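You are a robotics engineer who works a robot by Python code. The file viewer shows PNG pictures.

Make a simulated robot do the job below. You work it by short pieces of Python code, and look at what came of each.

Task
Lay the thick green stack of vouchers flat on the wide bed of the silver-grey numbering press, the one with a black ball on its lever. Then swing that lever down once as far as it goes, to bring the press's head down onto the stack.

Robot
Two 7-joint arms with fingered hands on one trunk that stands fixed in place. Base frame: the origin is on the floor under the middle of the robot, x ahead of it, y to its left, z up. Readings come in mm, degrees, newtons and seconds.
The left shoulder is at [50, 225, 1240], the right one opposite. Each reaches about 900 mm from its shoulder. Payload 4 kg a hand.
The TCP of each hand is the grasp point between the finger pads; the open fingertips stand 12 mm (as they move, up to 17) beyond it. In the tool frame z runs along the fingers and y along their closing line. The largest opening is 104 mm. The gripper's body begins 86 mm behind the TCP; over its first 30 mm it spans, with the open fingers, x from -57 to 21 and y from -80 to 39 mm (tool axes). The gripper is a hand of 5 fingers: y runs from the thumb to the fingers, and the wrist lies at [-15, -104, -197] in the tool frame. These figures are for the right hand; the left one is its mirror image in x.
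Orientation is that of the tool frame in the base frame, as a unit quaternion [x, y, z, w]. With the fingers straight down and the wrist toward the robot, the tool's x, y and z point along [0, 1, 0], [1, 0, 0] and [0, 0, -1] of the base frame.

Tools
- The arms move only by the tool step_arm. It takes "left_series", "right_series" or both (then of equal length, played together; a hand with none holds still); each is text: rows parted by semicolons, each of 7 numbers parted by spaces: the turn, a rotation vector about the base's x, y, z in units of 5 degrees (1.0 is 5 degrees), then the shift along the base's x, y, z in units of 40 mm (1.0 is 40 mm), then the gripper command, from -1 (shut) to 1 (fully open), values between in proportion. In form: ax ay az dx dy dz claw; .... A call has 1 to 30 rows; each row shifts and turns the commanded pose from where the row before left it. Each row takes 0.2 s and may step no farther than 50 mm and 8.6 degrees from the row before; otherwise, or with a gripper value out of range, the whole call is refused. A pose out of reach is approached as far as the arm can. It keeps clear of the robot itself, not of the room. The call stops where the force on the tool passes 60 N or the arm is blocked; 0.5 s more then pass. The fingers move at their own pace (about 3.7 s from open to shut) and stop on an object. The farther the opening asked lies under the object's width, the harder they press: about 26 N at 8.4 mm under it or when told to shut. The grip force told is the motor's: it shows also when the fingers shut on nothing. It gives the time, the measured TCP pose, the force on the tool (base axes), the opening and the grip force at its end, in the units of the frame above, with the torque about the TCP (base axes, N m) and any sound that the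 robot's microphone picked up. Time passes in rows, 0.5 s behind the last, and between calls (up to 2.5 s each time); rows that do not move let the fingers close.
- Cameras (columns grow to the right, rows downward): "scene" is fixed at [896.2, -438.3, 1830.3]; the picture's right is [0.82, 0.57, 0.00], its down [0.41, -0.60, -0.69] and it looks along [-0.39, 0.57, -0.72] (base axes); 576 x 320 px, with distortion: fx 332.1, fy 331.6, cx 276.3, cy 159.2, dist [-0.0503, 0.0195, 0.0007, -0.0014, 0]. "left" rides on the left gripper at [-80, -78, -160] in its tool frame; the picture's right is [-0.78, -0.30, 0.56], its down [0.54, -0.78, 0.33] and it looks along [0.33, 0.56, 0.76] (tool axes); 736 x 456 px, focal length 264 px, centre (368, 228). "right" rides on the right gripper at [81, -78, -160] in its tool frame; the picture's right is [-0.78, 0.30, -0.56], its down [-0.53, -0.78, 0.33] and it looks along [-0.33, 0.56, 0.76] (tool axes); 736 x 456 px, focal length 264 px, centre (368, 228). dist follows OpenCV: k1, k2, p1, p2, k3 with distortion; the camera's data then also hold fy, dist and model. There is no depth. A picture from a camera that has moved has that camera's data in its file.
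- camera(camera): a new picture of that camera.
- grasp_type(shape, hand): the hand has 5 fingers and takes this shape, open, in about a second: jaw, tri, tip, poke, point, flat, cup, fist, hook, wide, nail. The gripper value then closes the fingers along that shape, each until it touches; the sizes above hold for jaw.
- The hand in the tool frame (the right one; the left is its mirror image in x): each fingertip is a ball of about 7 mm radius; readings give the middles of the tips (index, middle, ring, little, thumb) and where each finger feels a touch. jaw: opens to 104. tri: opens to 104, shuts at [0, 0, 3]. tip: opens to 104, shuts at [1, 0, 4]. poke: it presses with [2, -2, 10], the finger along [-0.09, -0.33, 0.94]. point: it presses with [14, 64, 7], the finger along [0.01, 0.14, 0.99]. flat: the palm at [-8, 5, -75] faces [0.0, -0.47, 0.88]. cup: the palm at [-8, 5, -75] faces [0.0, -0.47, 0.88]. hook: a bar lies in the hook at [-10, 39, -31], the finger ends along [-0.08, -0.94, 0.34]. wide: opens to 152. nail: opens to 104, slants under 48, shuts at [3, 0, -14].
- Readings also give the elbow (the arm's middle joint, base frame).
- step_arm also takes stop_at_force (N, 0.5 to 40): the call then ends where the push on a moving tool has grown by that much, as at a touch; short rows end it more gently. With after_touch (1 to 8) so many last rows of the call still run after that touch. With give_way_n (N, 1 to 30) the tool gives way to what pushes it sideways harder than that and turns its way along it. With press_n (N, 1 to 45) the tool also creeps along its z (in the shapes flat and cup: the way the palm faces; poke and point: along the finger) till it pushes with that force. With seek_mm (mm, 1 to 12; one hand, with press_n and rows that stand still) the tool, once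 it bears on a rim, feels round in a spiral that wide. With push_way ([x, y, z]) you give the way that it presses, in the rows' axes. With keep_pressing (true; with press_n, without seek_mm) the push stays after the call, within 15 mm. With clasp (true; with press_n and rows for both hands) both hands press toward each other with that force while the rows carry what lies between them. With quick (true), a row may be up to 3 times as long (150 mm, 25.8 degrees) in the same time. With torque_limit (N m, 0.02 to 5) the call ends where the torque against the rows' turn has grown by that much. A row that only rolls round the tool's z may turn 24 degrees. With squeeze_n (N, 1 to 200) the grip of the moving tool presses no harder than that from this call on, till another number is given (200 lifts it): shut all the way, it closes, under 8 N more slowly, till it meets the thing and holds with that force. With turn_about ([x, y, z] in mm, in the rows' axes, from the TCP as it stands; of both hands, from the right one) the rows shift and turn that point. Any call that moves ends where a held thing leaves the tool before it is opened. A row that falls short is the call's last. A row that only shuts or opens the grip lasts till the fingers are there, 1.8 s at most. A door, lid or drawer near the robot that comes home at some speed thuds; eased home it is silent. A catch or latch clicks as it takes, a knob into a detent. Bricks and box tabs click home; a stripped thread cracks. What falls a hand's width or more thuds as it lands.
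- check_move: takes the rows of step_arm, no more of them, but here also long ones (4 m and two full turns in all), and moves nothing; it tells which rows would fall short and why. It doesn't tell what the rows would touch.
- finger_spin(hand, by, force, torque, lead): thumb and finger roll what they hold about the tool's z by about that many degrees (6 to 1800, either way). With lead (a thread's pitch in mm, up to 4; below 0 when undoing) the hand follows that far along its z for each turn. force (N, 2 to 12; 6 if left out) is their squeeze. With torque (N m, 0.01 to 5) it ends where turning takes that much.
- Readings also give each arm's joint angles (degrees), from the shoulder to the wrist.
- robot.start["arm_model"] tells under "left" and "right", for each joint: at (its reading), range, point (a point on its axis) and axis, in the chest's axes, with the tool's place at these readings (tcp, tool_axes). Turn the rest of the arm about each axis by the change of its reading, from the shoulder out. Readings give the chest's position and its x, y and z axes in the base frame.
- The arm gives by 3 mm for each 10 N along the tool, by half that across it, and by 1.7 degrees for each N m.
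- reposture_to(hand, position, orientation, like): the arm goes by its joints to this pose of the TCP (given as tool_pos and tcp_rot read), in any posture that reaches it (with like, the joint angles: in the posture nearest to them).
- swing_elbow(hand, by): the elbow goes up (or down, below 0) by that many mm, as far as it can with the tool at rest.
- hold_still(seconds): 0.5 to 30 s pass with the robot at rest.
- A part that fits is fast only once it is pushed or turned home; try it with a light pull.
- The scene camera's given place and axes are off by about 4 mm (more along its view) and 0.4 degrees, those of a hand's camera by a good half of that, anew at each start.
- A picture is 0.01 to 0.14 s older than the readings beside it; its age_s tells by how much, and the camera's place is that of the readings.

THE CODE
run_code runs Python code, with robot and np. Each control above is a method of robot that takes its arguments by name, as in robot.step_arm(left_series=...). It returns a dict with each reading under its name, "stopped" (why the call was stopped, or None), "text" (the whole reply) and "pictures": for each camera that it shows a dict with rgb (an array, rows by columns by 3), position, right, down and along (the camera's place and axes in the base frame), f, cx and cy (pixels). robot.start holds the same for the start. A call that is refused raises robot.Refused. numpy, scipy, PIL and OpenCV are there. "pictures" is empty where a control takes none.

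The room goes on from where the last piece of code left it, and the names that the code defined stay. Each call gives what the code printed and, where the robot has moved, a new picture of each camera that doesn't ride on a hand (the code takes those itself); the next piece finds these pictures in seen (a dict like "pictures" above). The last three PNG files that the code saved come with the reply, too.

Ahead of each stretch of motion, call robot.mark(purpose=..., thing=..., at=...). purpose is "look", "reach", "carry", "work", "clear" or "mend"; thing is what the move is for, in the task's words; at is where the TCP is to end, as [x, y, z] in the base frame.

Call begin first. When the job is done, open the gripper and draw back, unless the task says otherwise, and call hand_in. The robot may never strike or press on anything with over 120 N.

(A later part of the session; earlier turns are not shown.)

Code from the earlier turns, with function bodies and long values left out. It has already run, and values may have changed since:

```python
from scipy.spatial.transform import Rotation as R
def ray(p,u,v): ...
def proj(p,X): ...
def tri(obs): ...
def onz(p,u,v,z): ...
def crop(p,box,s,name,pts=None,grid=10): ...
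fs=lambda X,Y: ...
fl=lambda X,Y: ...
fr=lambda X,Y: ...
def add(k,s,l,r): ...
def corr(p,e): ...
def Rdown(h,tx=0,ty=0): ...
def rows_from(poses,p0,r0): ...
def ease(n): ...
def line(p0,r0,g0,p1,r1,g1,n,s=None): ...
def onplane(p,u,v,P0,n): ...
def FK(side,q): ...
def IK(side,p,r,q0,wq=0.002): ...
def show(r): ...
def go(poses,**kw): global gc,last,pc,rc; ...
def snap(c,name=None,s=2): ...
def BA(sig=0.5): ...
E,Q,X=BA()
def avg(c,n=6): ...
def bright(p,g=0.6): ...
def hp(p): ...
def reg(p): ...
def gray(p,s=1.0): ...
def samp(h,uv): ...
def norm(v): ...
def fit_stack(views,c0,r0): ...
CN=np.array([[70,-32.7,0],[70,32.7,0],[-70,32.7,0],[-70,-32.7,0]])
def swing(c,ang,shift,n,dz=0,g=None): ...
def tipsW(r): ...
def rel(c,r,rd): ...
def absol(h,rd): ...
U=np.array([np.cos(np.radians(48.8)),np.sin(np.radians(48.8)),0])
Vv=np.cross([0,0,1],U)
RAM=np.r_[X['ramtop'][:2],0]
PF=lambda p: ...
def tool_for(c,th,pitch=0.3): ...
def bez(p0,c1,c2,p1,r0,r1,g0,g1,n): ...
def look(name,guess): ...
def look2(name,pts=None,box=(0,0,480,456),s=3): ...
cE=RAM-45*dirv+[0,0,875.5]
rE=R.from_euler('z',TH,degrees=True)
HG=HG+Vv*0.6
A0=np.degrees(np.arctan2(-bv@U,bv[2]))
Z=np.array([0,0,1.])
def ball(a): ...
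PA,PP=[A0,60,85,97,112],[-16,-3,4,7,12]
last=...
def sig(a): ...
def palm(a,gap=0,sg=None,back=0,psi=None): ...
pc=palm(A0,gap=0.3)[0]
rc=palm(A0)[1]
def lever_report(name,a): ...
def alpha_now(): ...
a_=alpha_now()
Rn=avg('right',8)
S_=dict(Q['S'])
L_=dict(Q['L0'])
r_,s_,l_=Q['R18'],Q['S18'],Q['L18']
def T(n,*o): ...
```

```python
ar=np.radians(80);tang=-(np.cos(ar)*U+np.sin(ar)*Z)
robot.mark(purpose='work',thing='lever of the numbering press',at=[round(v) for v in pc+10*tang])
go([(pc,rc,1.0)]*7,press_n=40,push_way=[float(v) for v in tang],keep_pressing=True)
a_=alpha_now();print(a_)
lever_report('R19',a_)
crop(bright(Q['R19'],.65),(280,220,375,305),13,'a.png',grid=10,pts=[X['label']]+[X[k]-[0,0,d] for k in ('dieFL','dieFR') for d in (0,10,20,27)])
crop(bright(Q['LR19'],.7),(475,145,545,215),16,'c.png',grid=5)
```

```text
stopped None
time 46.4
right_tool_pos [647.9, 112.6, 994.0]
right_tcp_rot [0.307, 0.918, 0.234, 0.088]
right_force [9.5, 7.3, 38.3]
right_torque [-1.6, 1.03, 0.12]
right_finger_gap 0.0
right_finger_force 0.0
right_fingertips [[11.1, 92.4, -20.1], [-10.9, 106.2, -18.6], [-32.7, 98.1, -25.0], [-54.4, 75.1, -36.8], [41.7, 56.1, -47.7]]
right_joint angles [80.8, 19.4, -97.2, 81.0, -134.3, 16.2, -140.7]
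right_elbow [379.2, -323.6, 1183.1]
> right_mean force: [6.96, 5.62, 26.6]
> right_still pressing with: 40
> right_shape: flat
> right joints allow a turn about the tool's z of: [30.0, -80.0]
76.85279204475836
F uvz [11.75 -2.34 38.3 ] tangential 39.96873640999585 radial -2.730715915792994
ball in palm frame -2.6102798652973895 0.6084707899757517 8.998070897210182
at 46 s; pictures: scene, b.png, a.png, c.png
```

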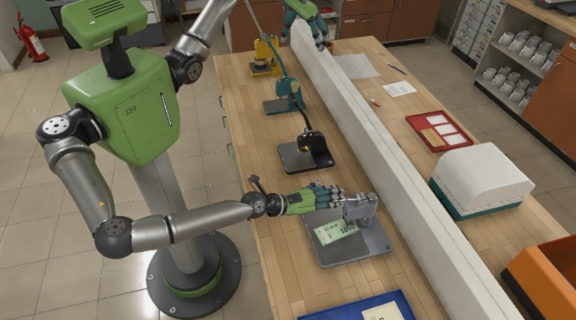

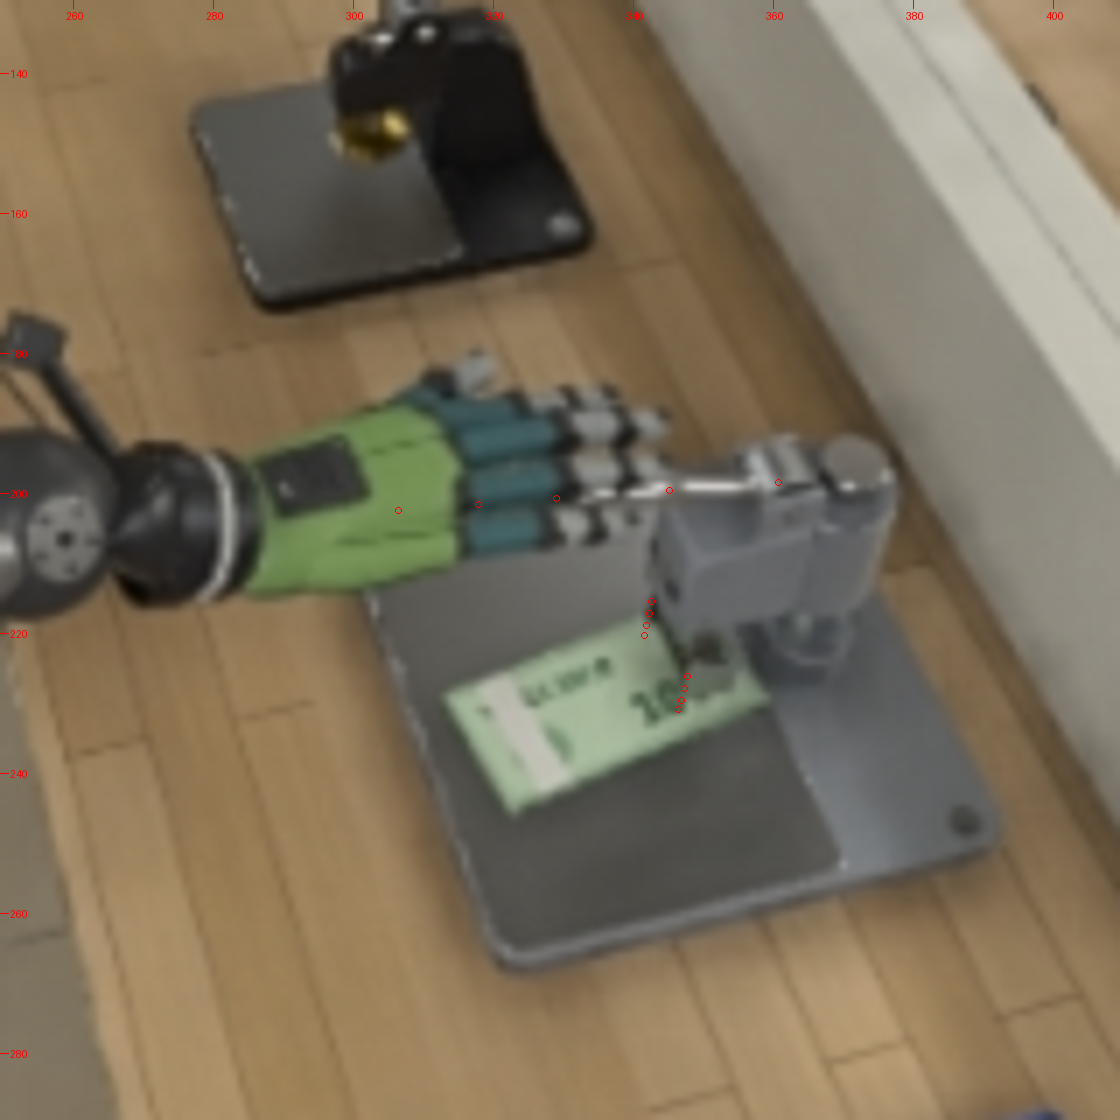

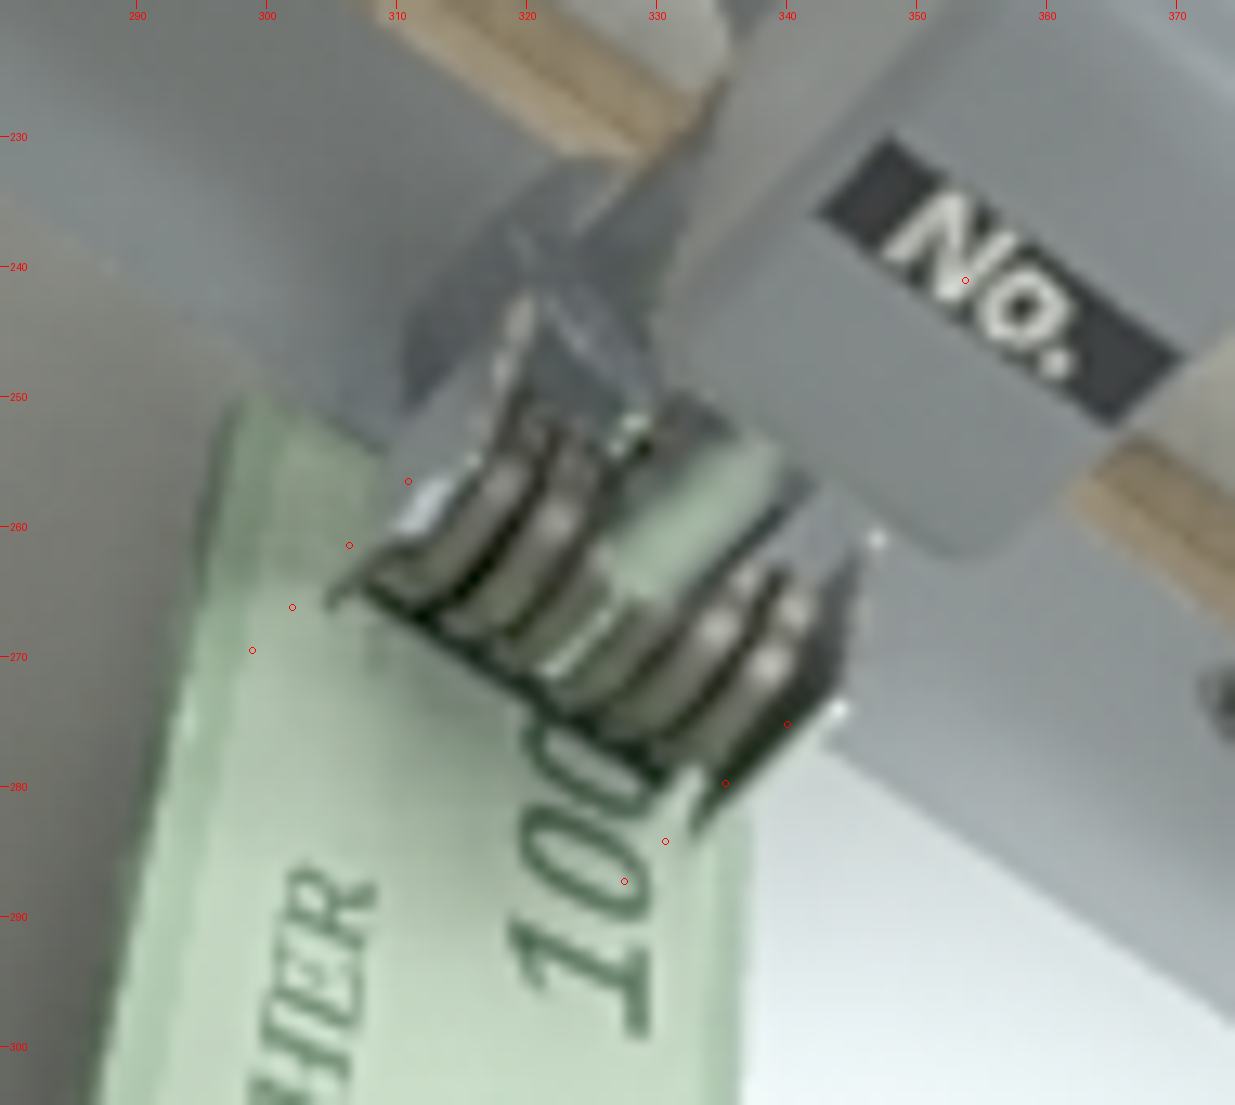

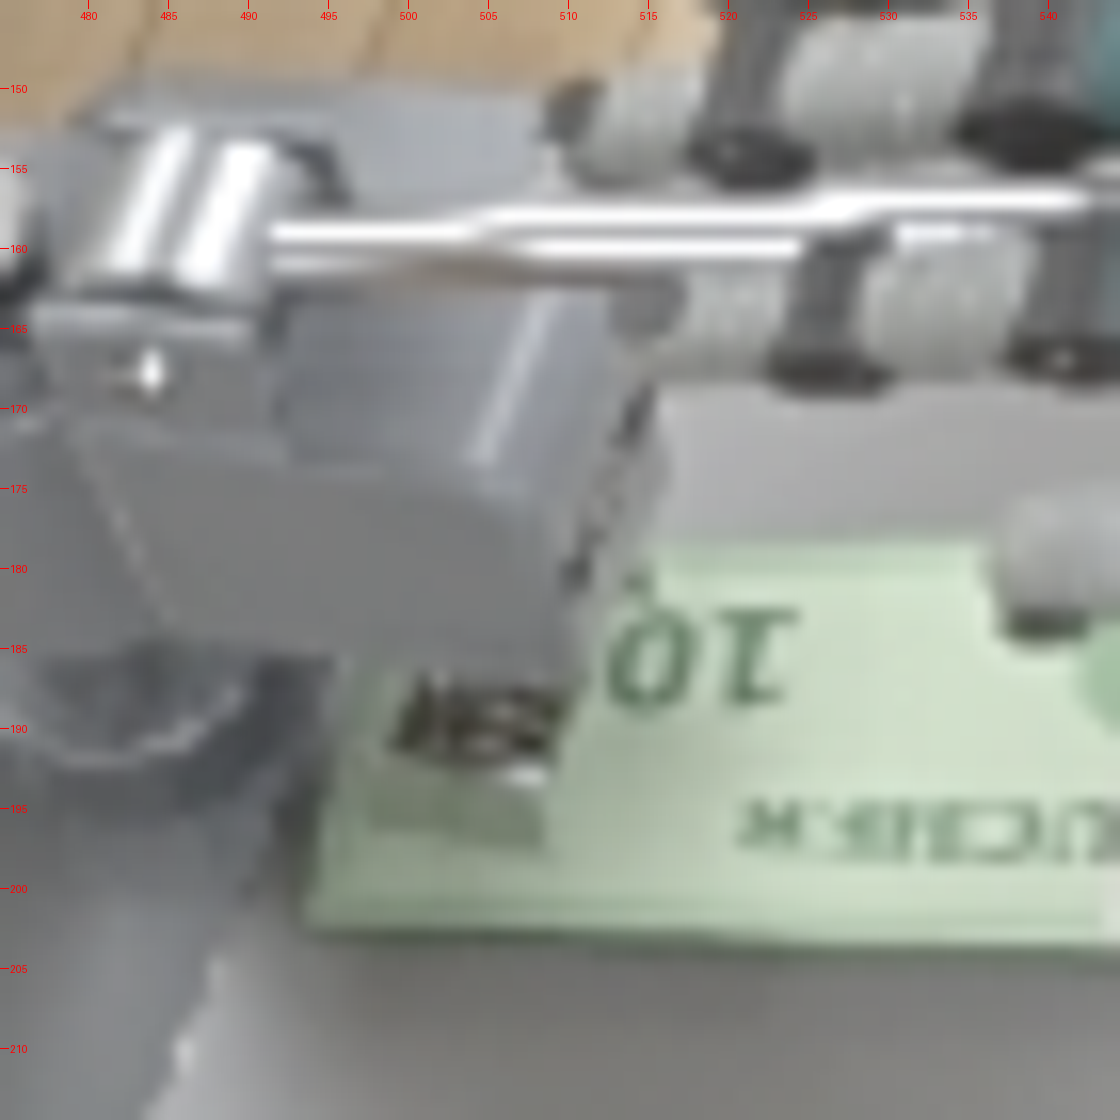

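```python
robot.mark(purpose='clear',thing='lever of the numbering press',at=[round(v) for v in palm(A0)[0]])
pc=np.array(last['right_tool_pos'])+12*tang
rc=palm(82)[1]
def blend(a,ao):
    # ball at angle a, hand turned as for angle ao
    return palm(a,gap=-1.5,sg=sig(ao),psi=float(np.interp(ao,PA,PP)))
go([(*blend(a,ao),1.0) for a,ao in [(79,81),(77,79.5),(74.5,77),(71,73),(67,68.5),(63,64),(59,59.5),(56,56.2),(54,54)]])
print('offset',(np.array(last['right_tool_pos'])-pc)@np.stack([U,Vv,Z],1),np.degrees((rc.inv()*R.from_quat(last['right_tcp_rot'])).as_rotvec()))
a_=alpha_now();print(a_)
lever_report('R20',a_)
```

```text
stopped None
time 48.7
right_tool_pos [667.7, 125.7, 1045.0]
right_tcp_rot [0.383, 0.912, 0.13, 0.067]
right_force [-2.5, -0.8, 8.8]
right_torque [-0.12, -0.05, -0.07]
right_finger_gap 0.0
right_finger_force 0.1
right_fingertips [[11.1, 92.4, -20.1], [-10.9, 106.2, -18.6], [-32.7, 98.1, -25.0], [-54.4, 75.1, -36.8], [42.3, 55.9, -47.3]]
right_joint angles [93.4, 10.9, -101.6, 74.5, -114.0, 32.0, -143.5]
right_elbow [396.8, -272.3, 1254.8]
> right_shape: flat
> right_touch: [-, -, -, -, [2.9, -6.6, -81.7]]
> right joints allow a turn about the tool's z of: [110.0, 0.0]
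offset [-0.74  0.17 -6.69] [ 0.61 -0.21 -0.51]
56.45279204475807
F uvz [-2.25  1.35  8.8 ] tangential 6.091530121487347 radial 6.737188782039896
ball in palm frame -1.122800440762438 -9.046524162092338 7.9531434266350125
at 49 s; pictures: scene, a.png, b.png, c.png
```

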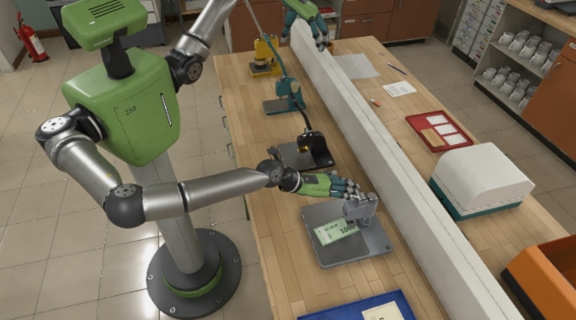

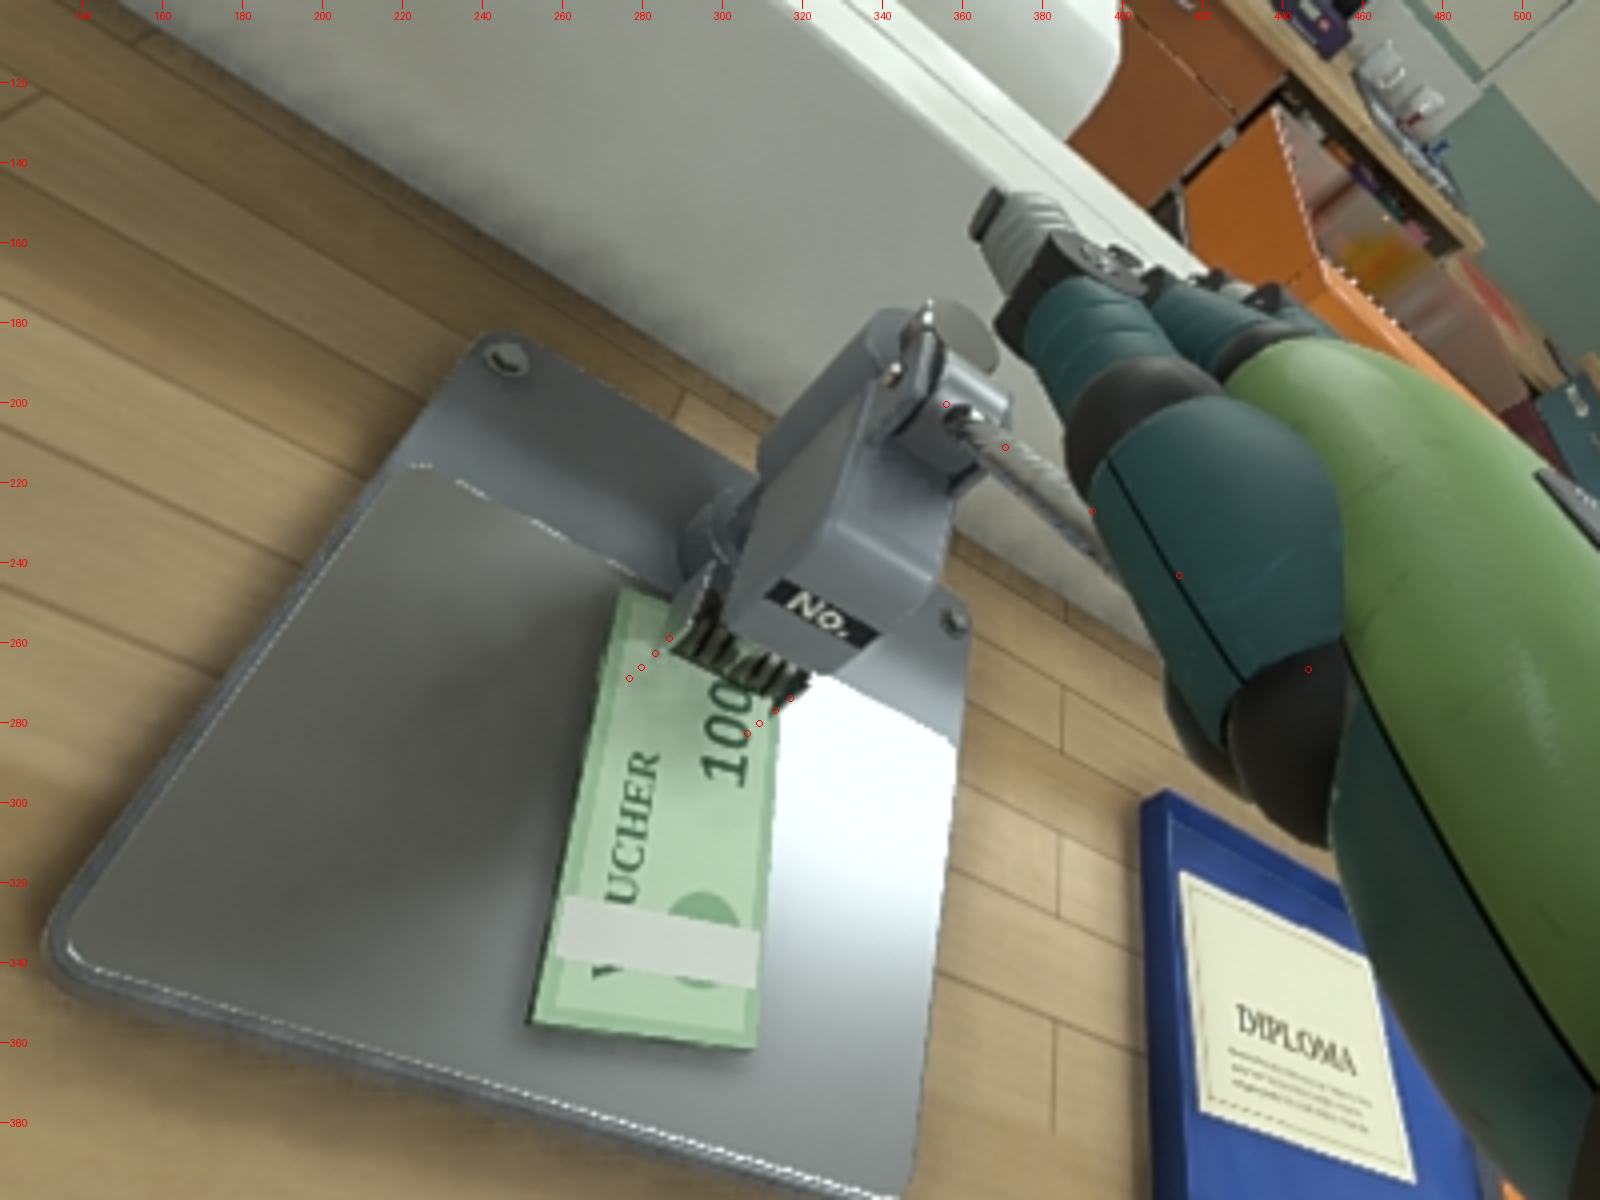

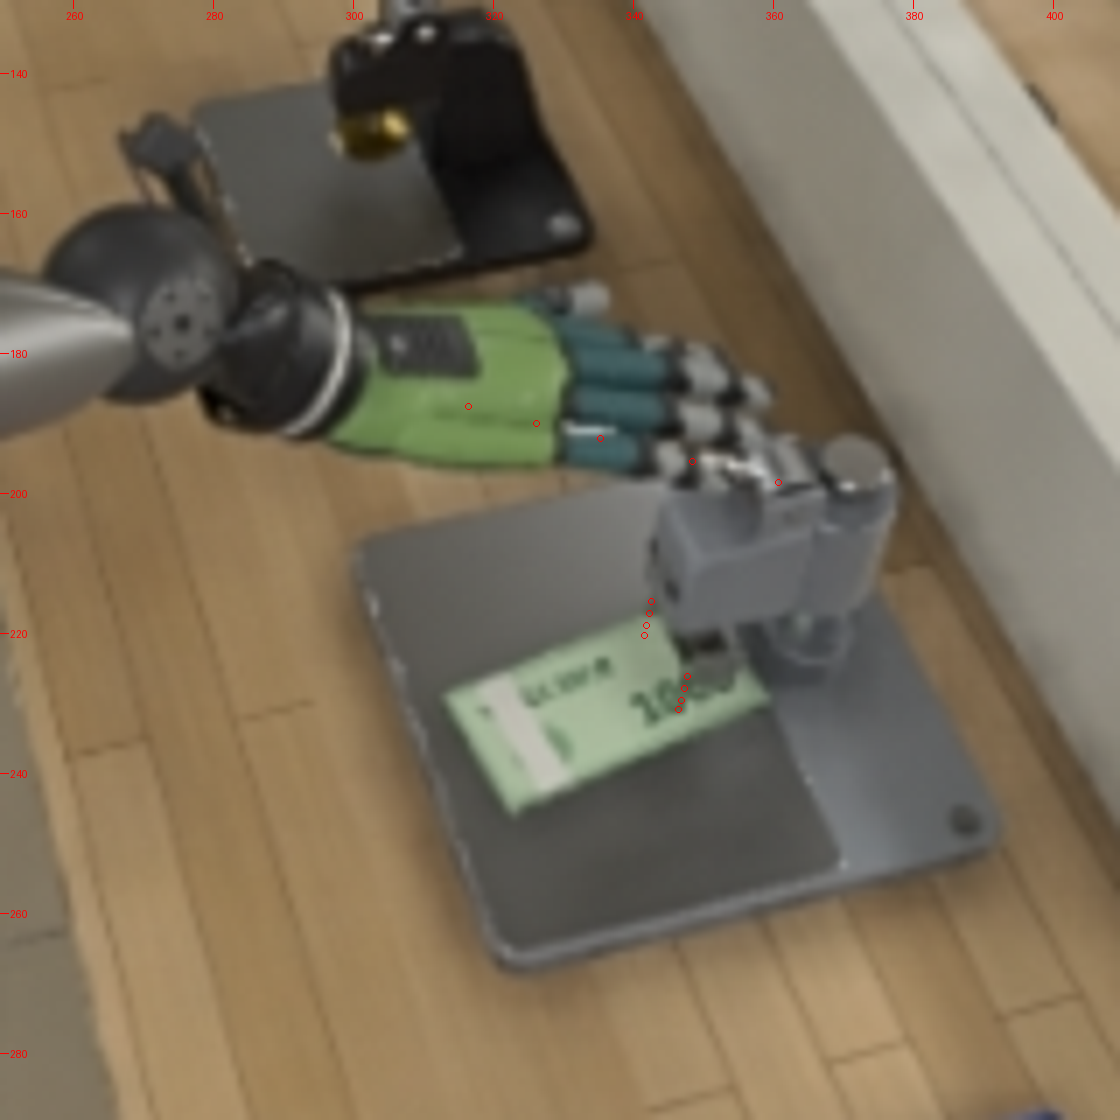

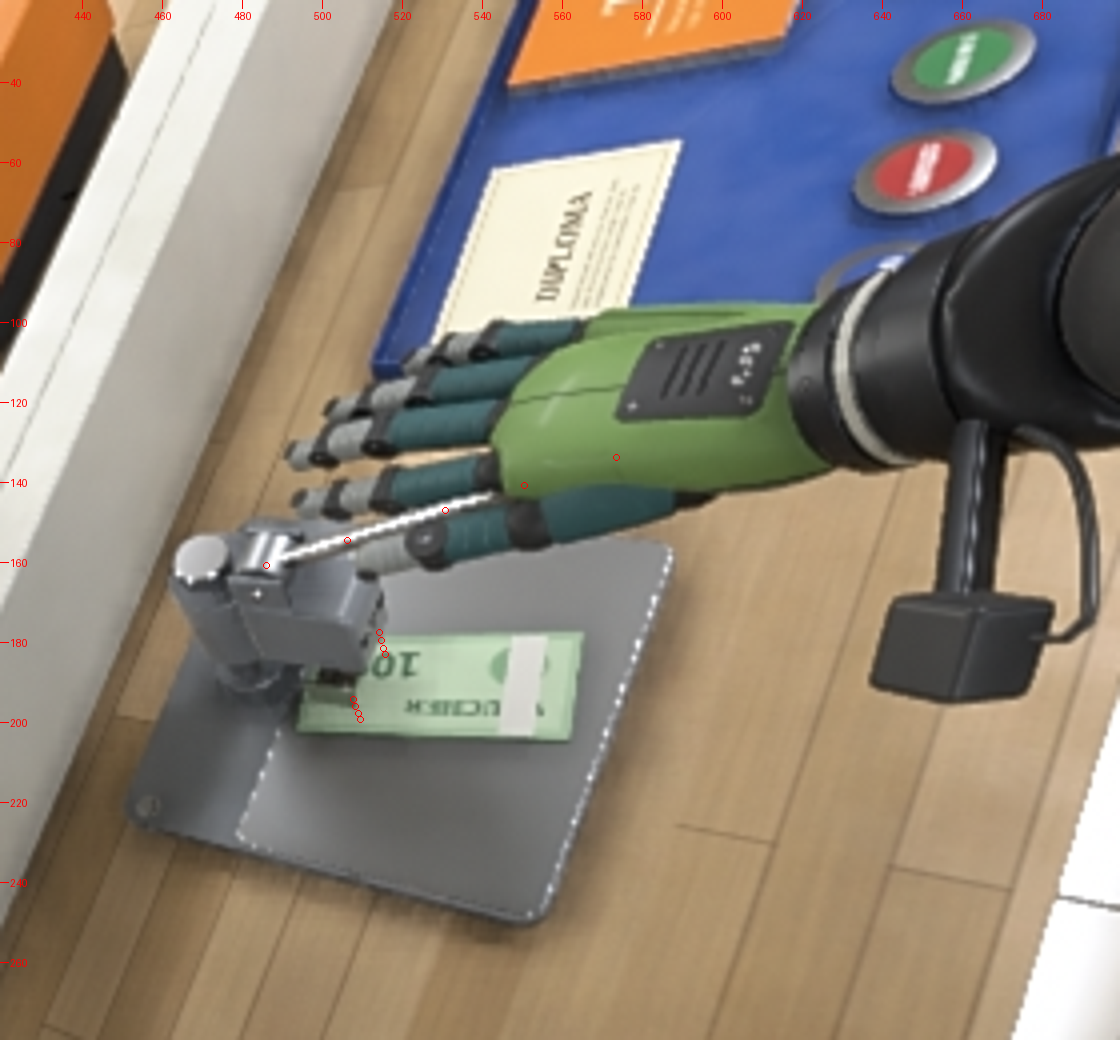

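```python
pc=np.array(last['right_tool_pos'])-np.array(last['right_force'])*[.2,.2,.4]
up=[(*palm(a,gap=0.3),1.0) for a in (54,50.5,46.5,42.5,38.5,34.5,31,28,25.7,24.2,23.1,A0)]
up+=[(*palm(A0,gap=g_),1.0) for g_ in (3,8,17)]
out=[(*palm(A0,gap=g_,sg=s_,back=b_,psi=p_),1.0) for g_,s_,b_,p_ in [(27,18.5,4,-16),(35,15.5,17,-16),(39,12,40,-15.5),(41,8.5,72,-15),(41,5.5,108,-14.5),(41,3,146,-14),(41,1.5,182,-13.5),(41,.5,214,-13),(41,0,239,-13),(41,0,254,-13),(41,0,260,-13)]]
ck=robot.check_move(right_series=rows_from(up+out,pc,rc))['text'];print(ck)
if ck.startswith('every'):
    robot.mark(purpose='clear',thing='lever of the numbering press',at=[round(v) for v in out[-1][0]])
    go(up+out)
    look2('R21',np.r_[cE+[0,0,1.5]+rE.apply(CN),[ball(A0),HG]],(0,0,736,456),2)
```

```text
every row is in reach
right fingertips at the last pose, as now bent (base frame): [[618.0, 53.0, 1220.0], [641.0, 43.0, 1225.0], [646.0, 19.0, 1226.0], [638.0, -14.0, 1227.0], [563.0, 52.0, 1227.0]]
stopped None
time 54.2
right_tool_pos [563.0, 0.7, 1160.4]
right_tcp_rot [0.439, 0.867, 0.21, 0.108]
right_force [-0.6, -0.3, 0.7]
right_torque [0.01, 0.02, 0.05]
right_finger_gap 0.0
right_finger_force 0.1
right_fingertips [[11.4, 93.9, -20.6], [-10.9, 106.2, -18.6], [-32.7, 98.1, -25.0], [-54.4, 75.1, -36.8], [40.2, 55.3, -46.9]]
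right_joint angles [102.5, 39.9, -96.0, 116.5, -135.5, 44.9, -115.0]
right_elbow [324.1, -434.9, 1299.5]
> right_shape: flat
> right joints allow a turn about the tool's z of: [320.0, -20.0]
at 54 s; pictures: scene, a.png, b.png, c.png
```

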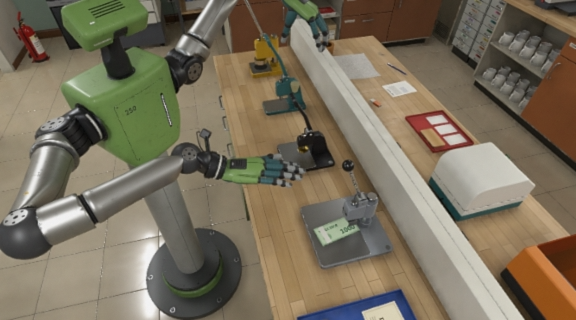

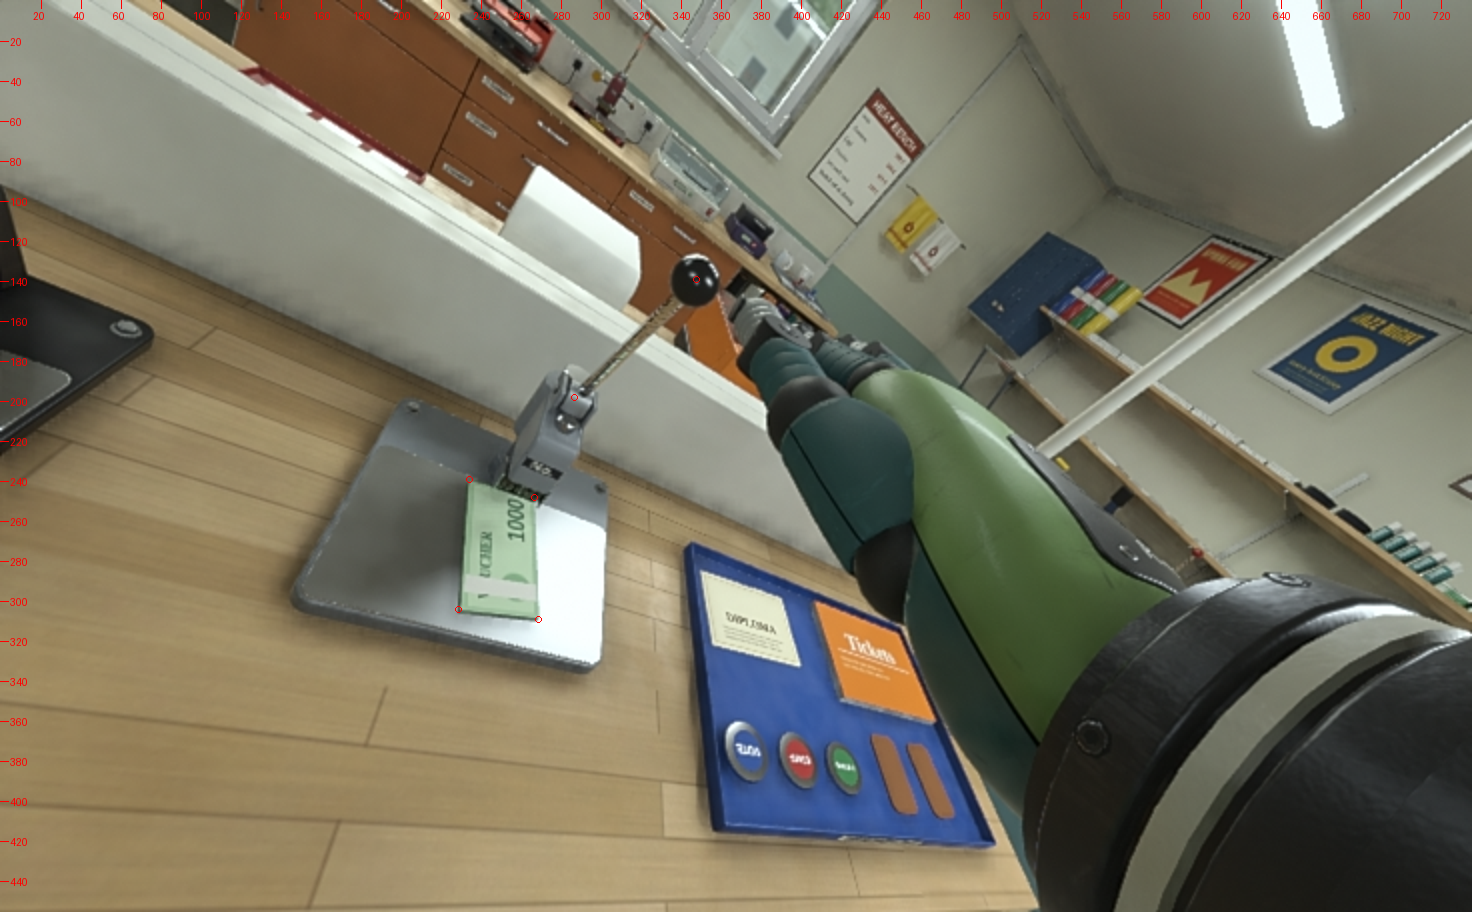

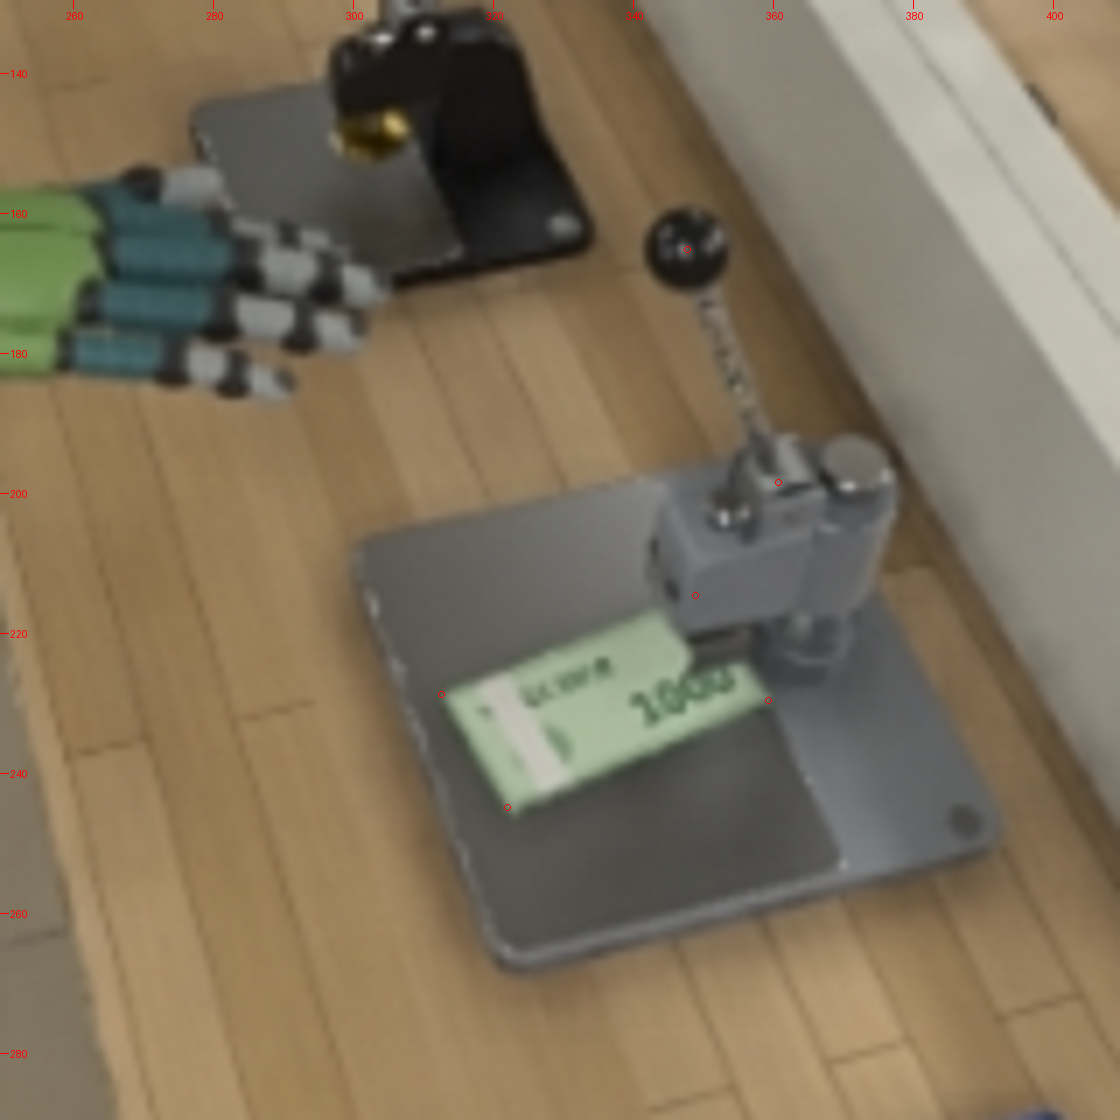

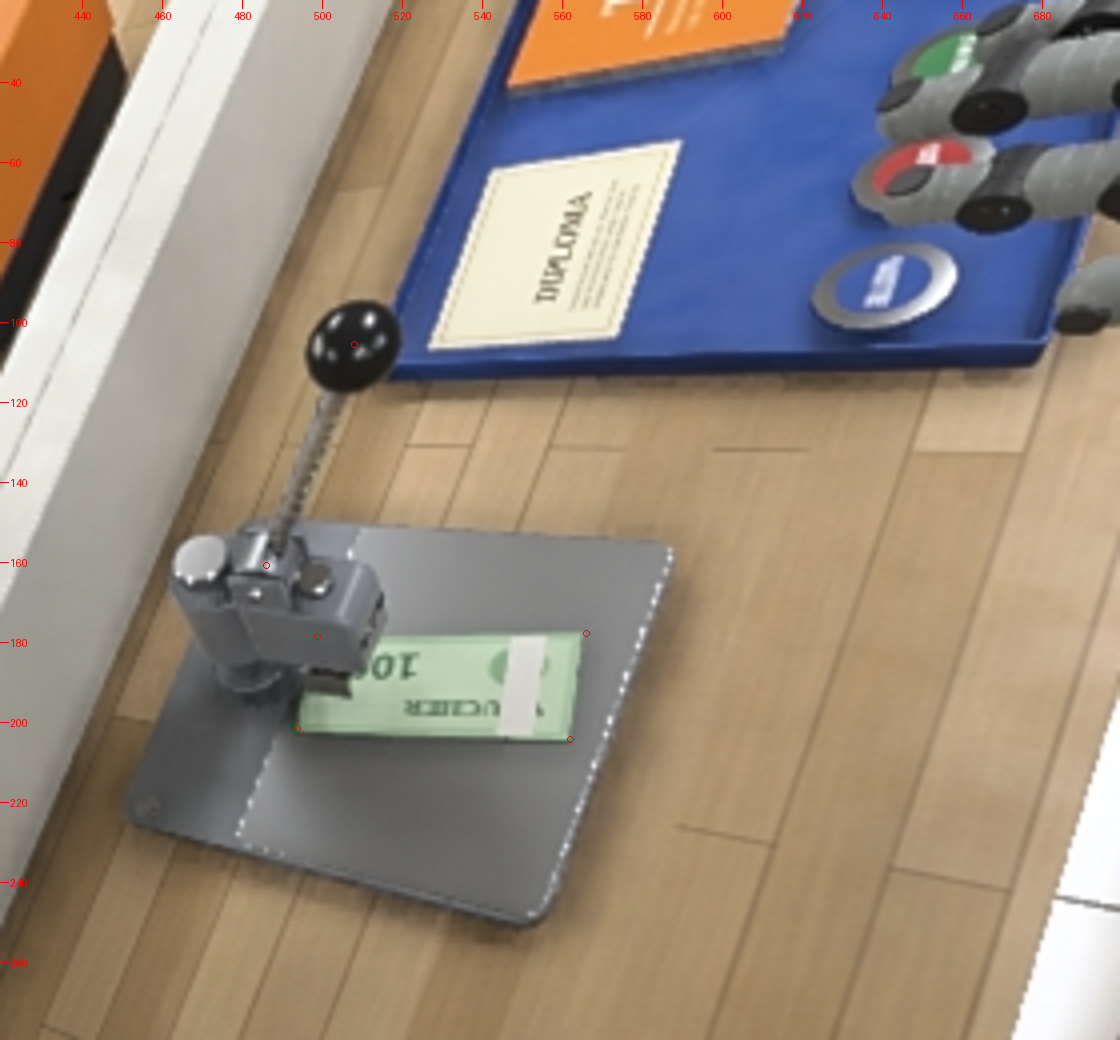

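Request:
hand_in()

```text
Handed in.
```

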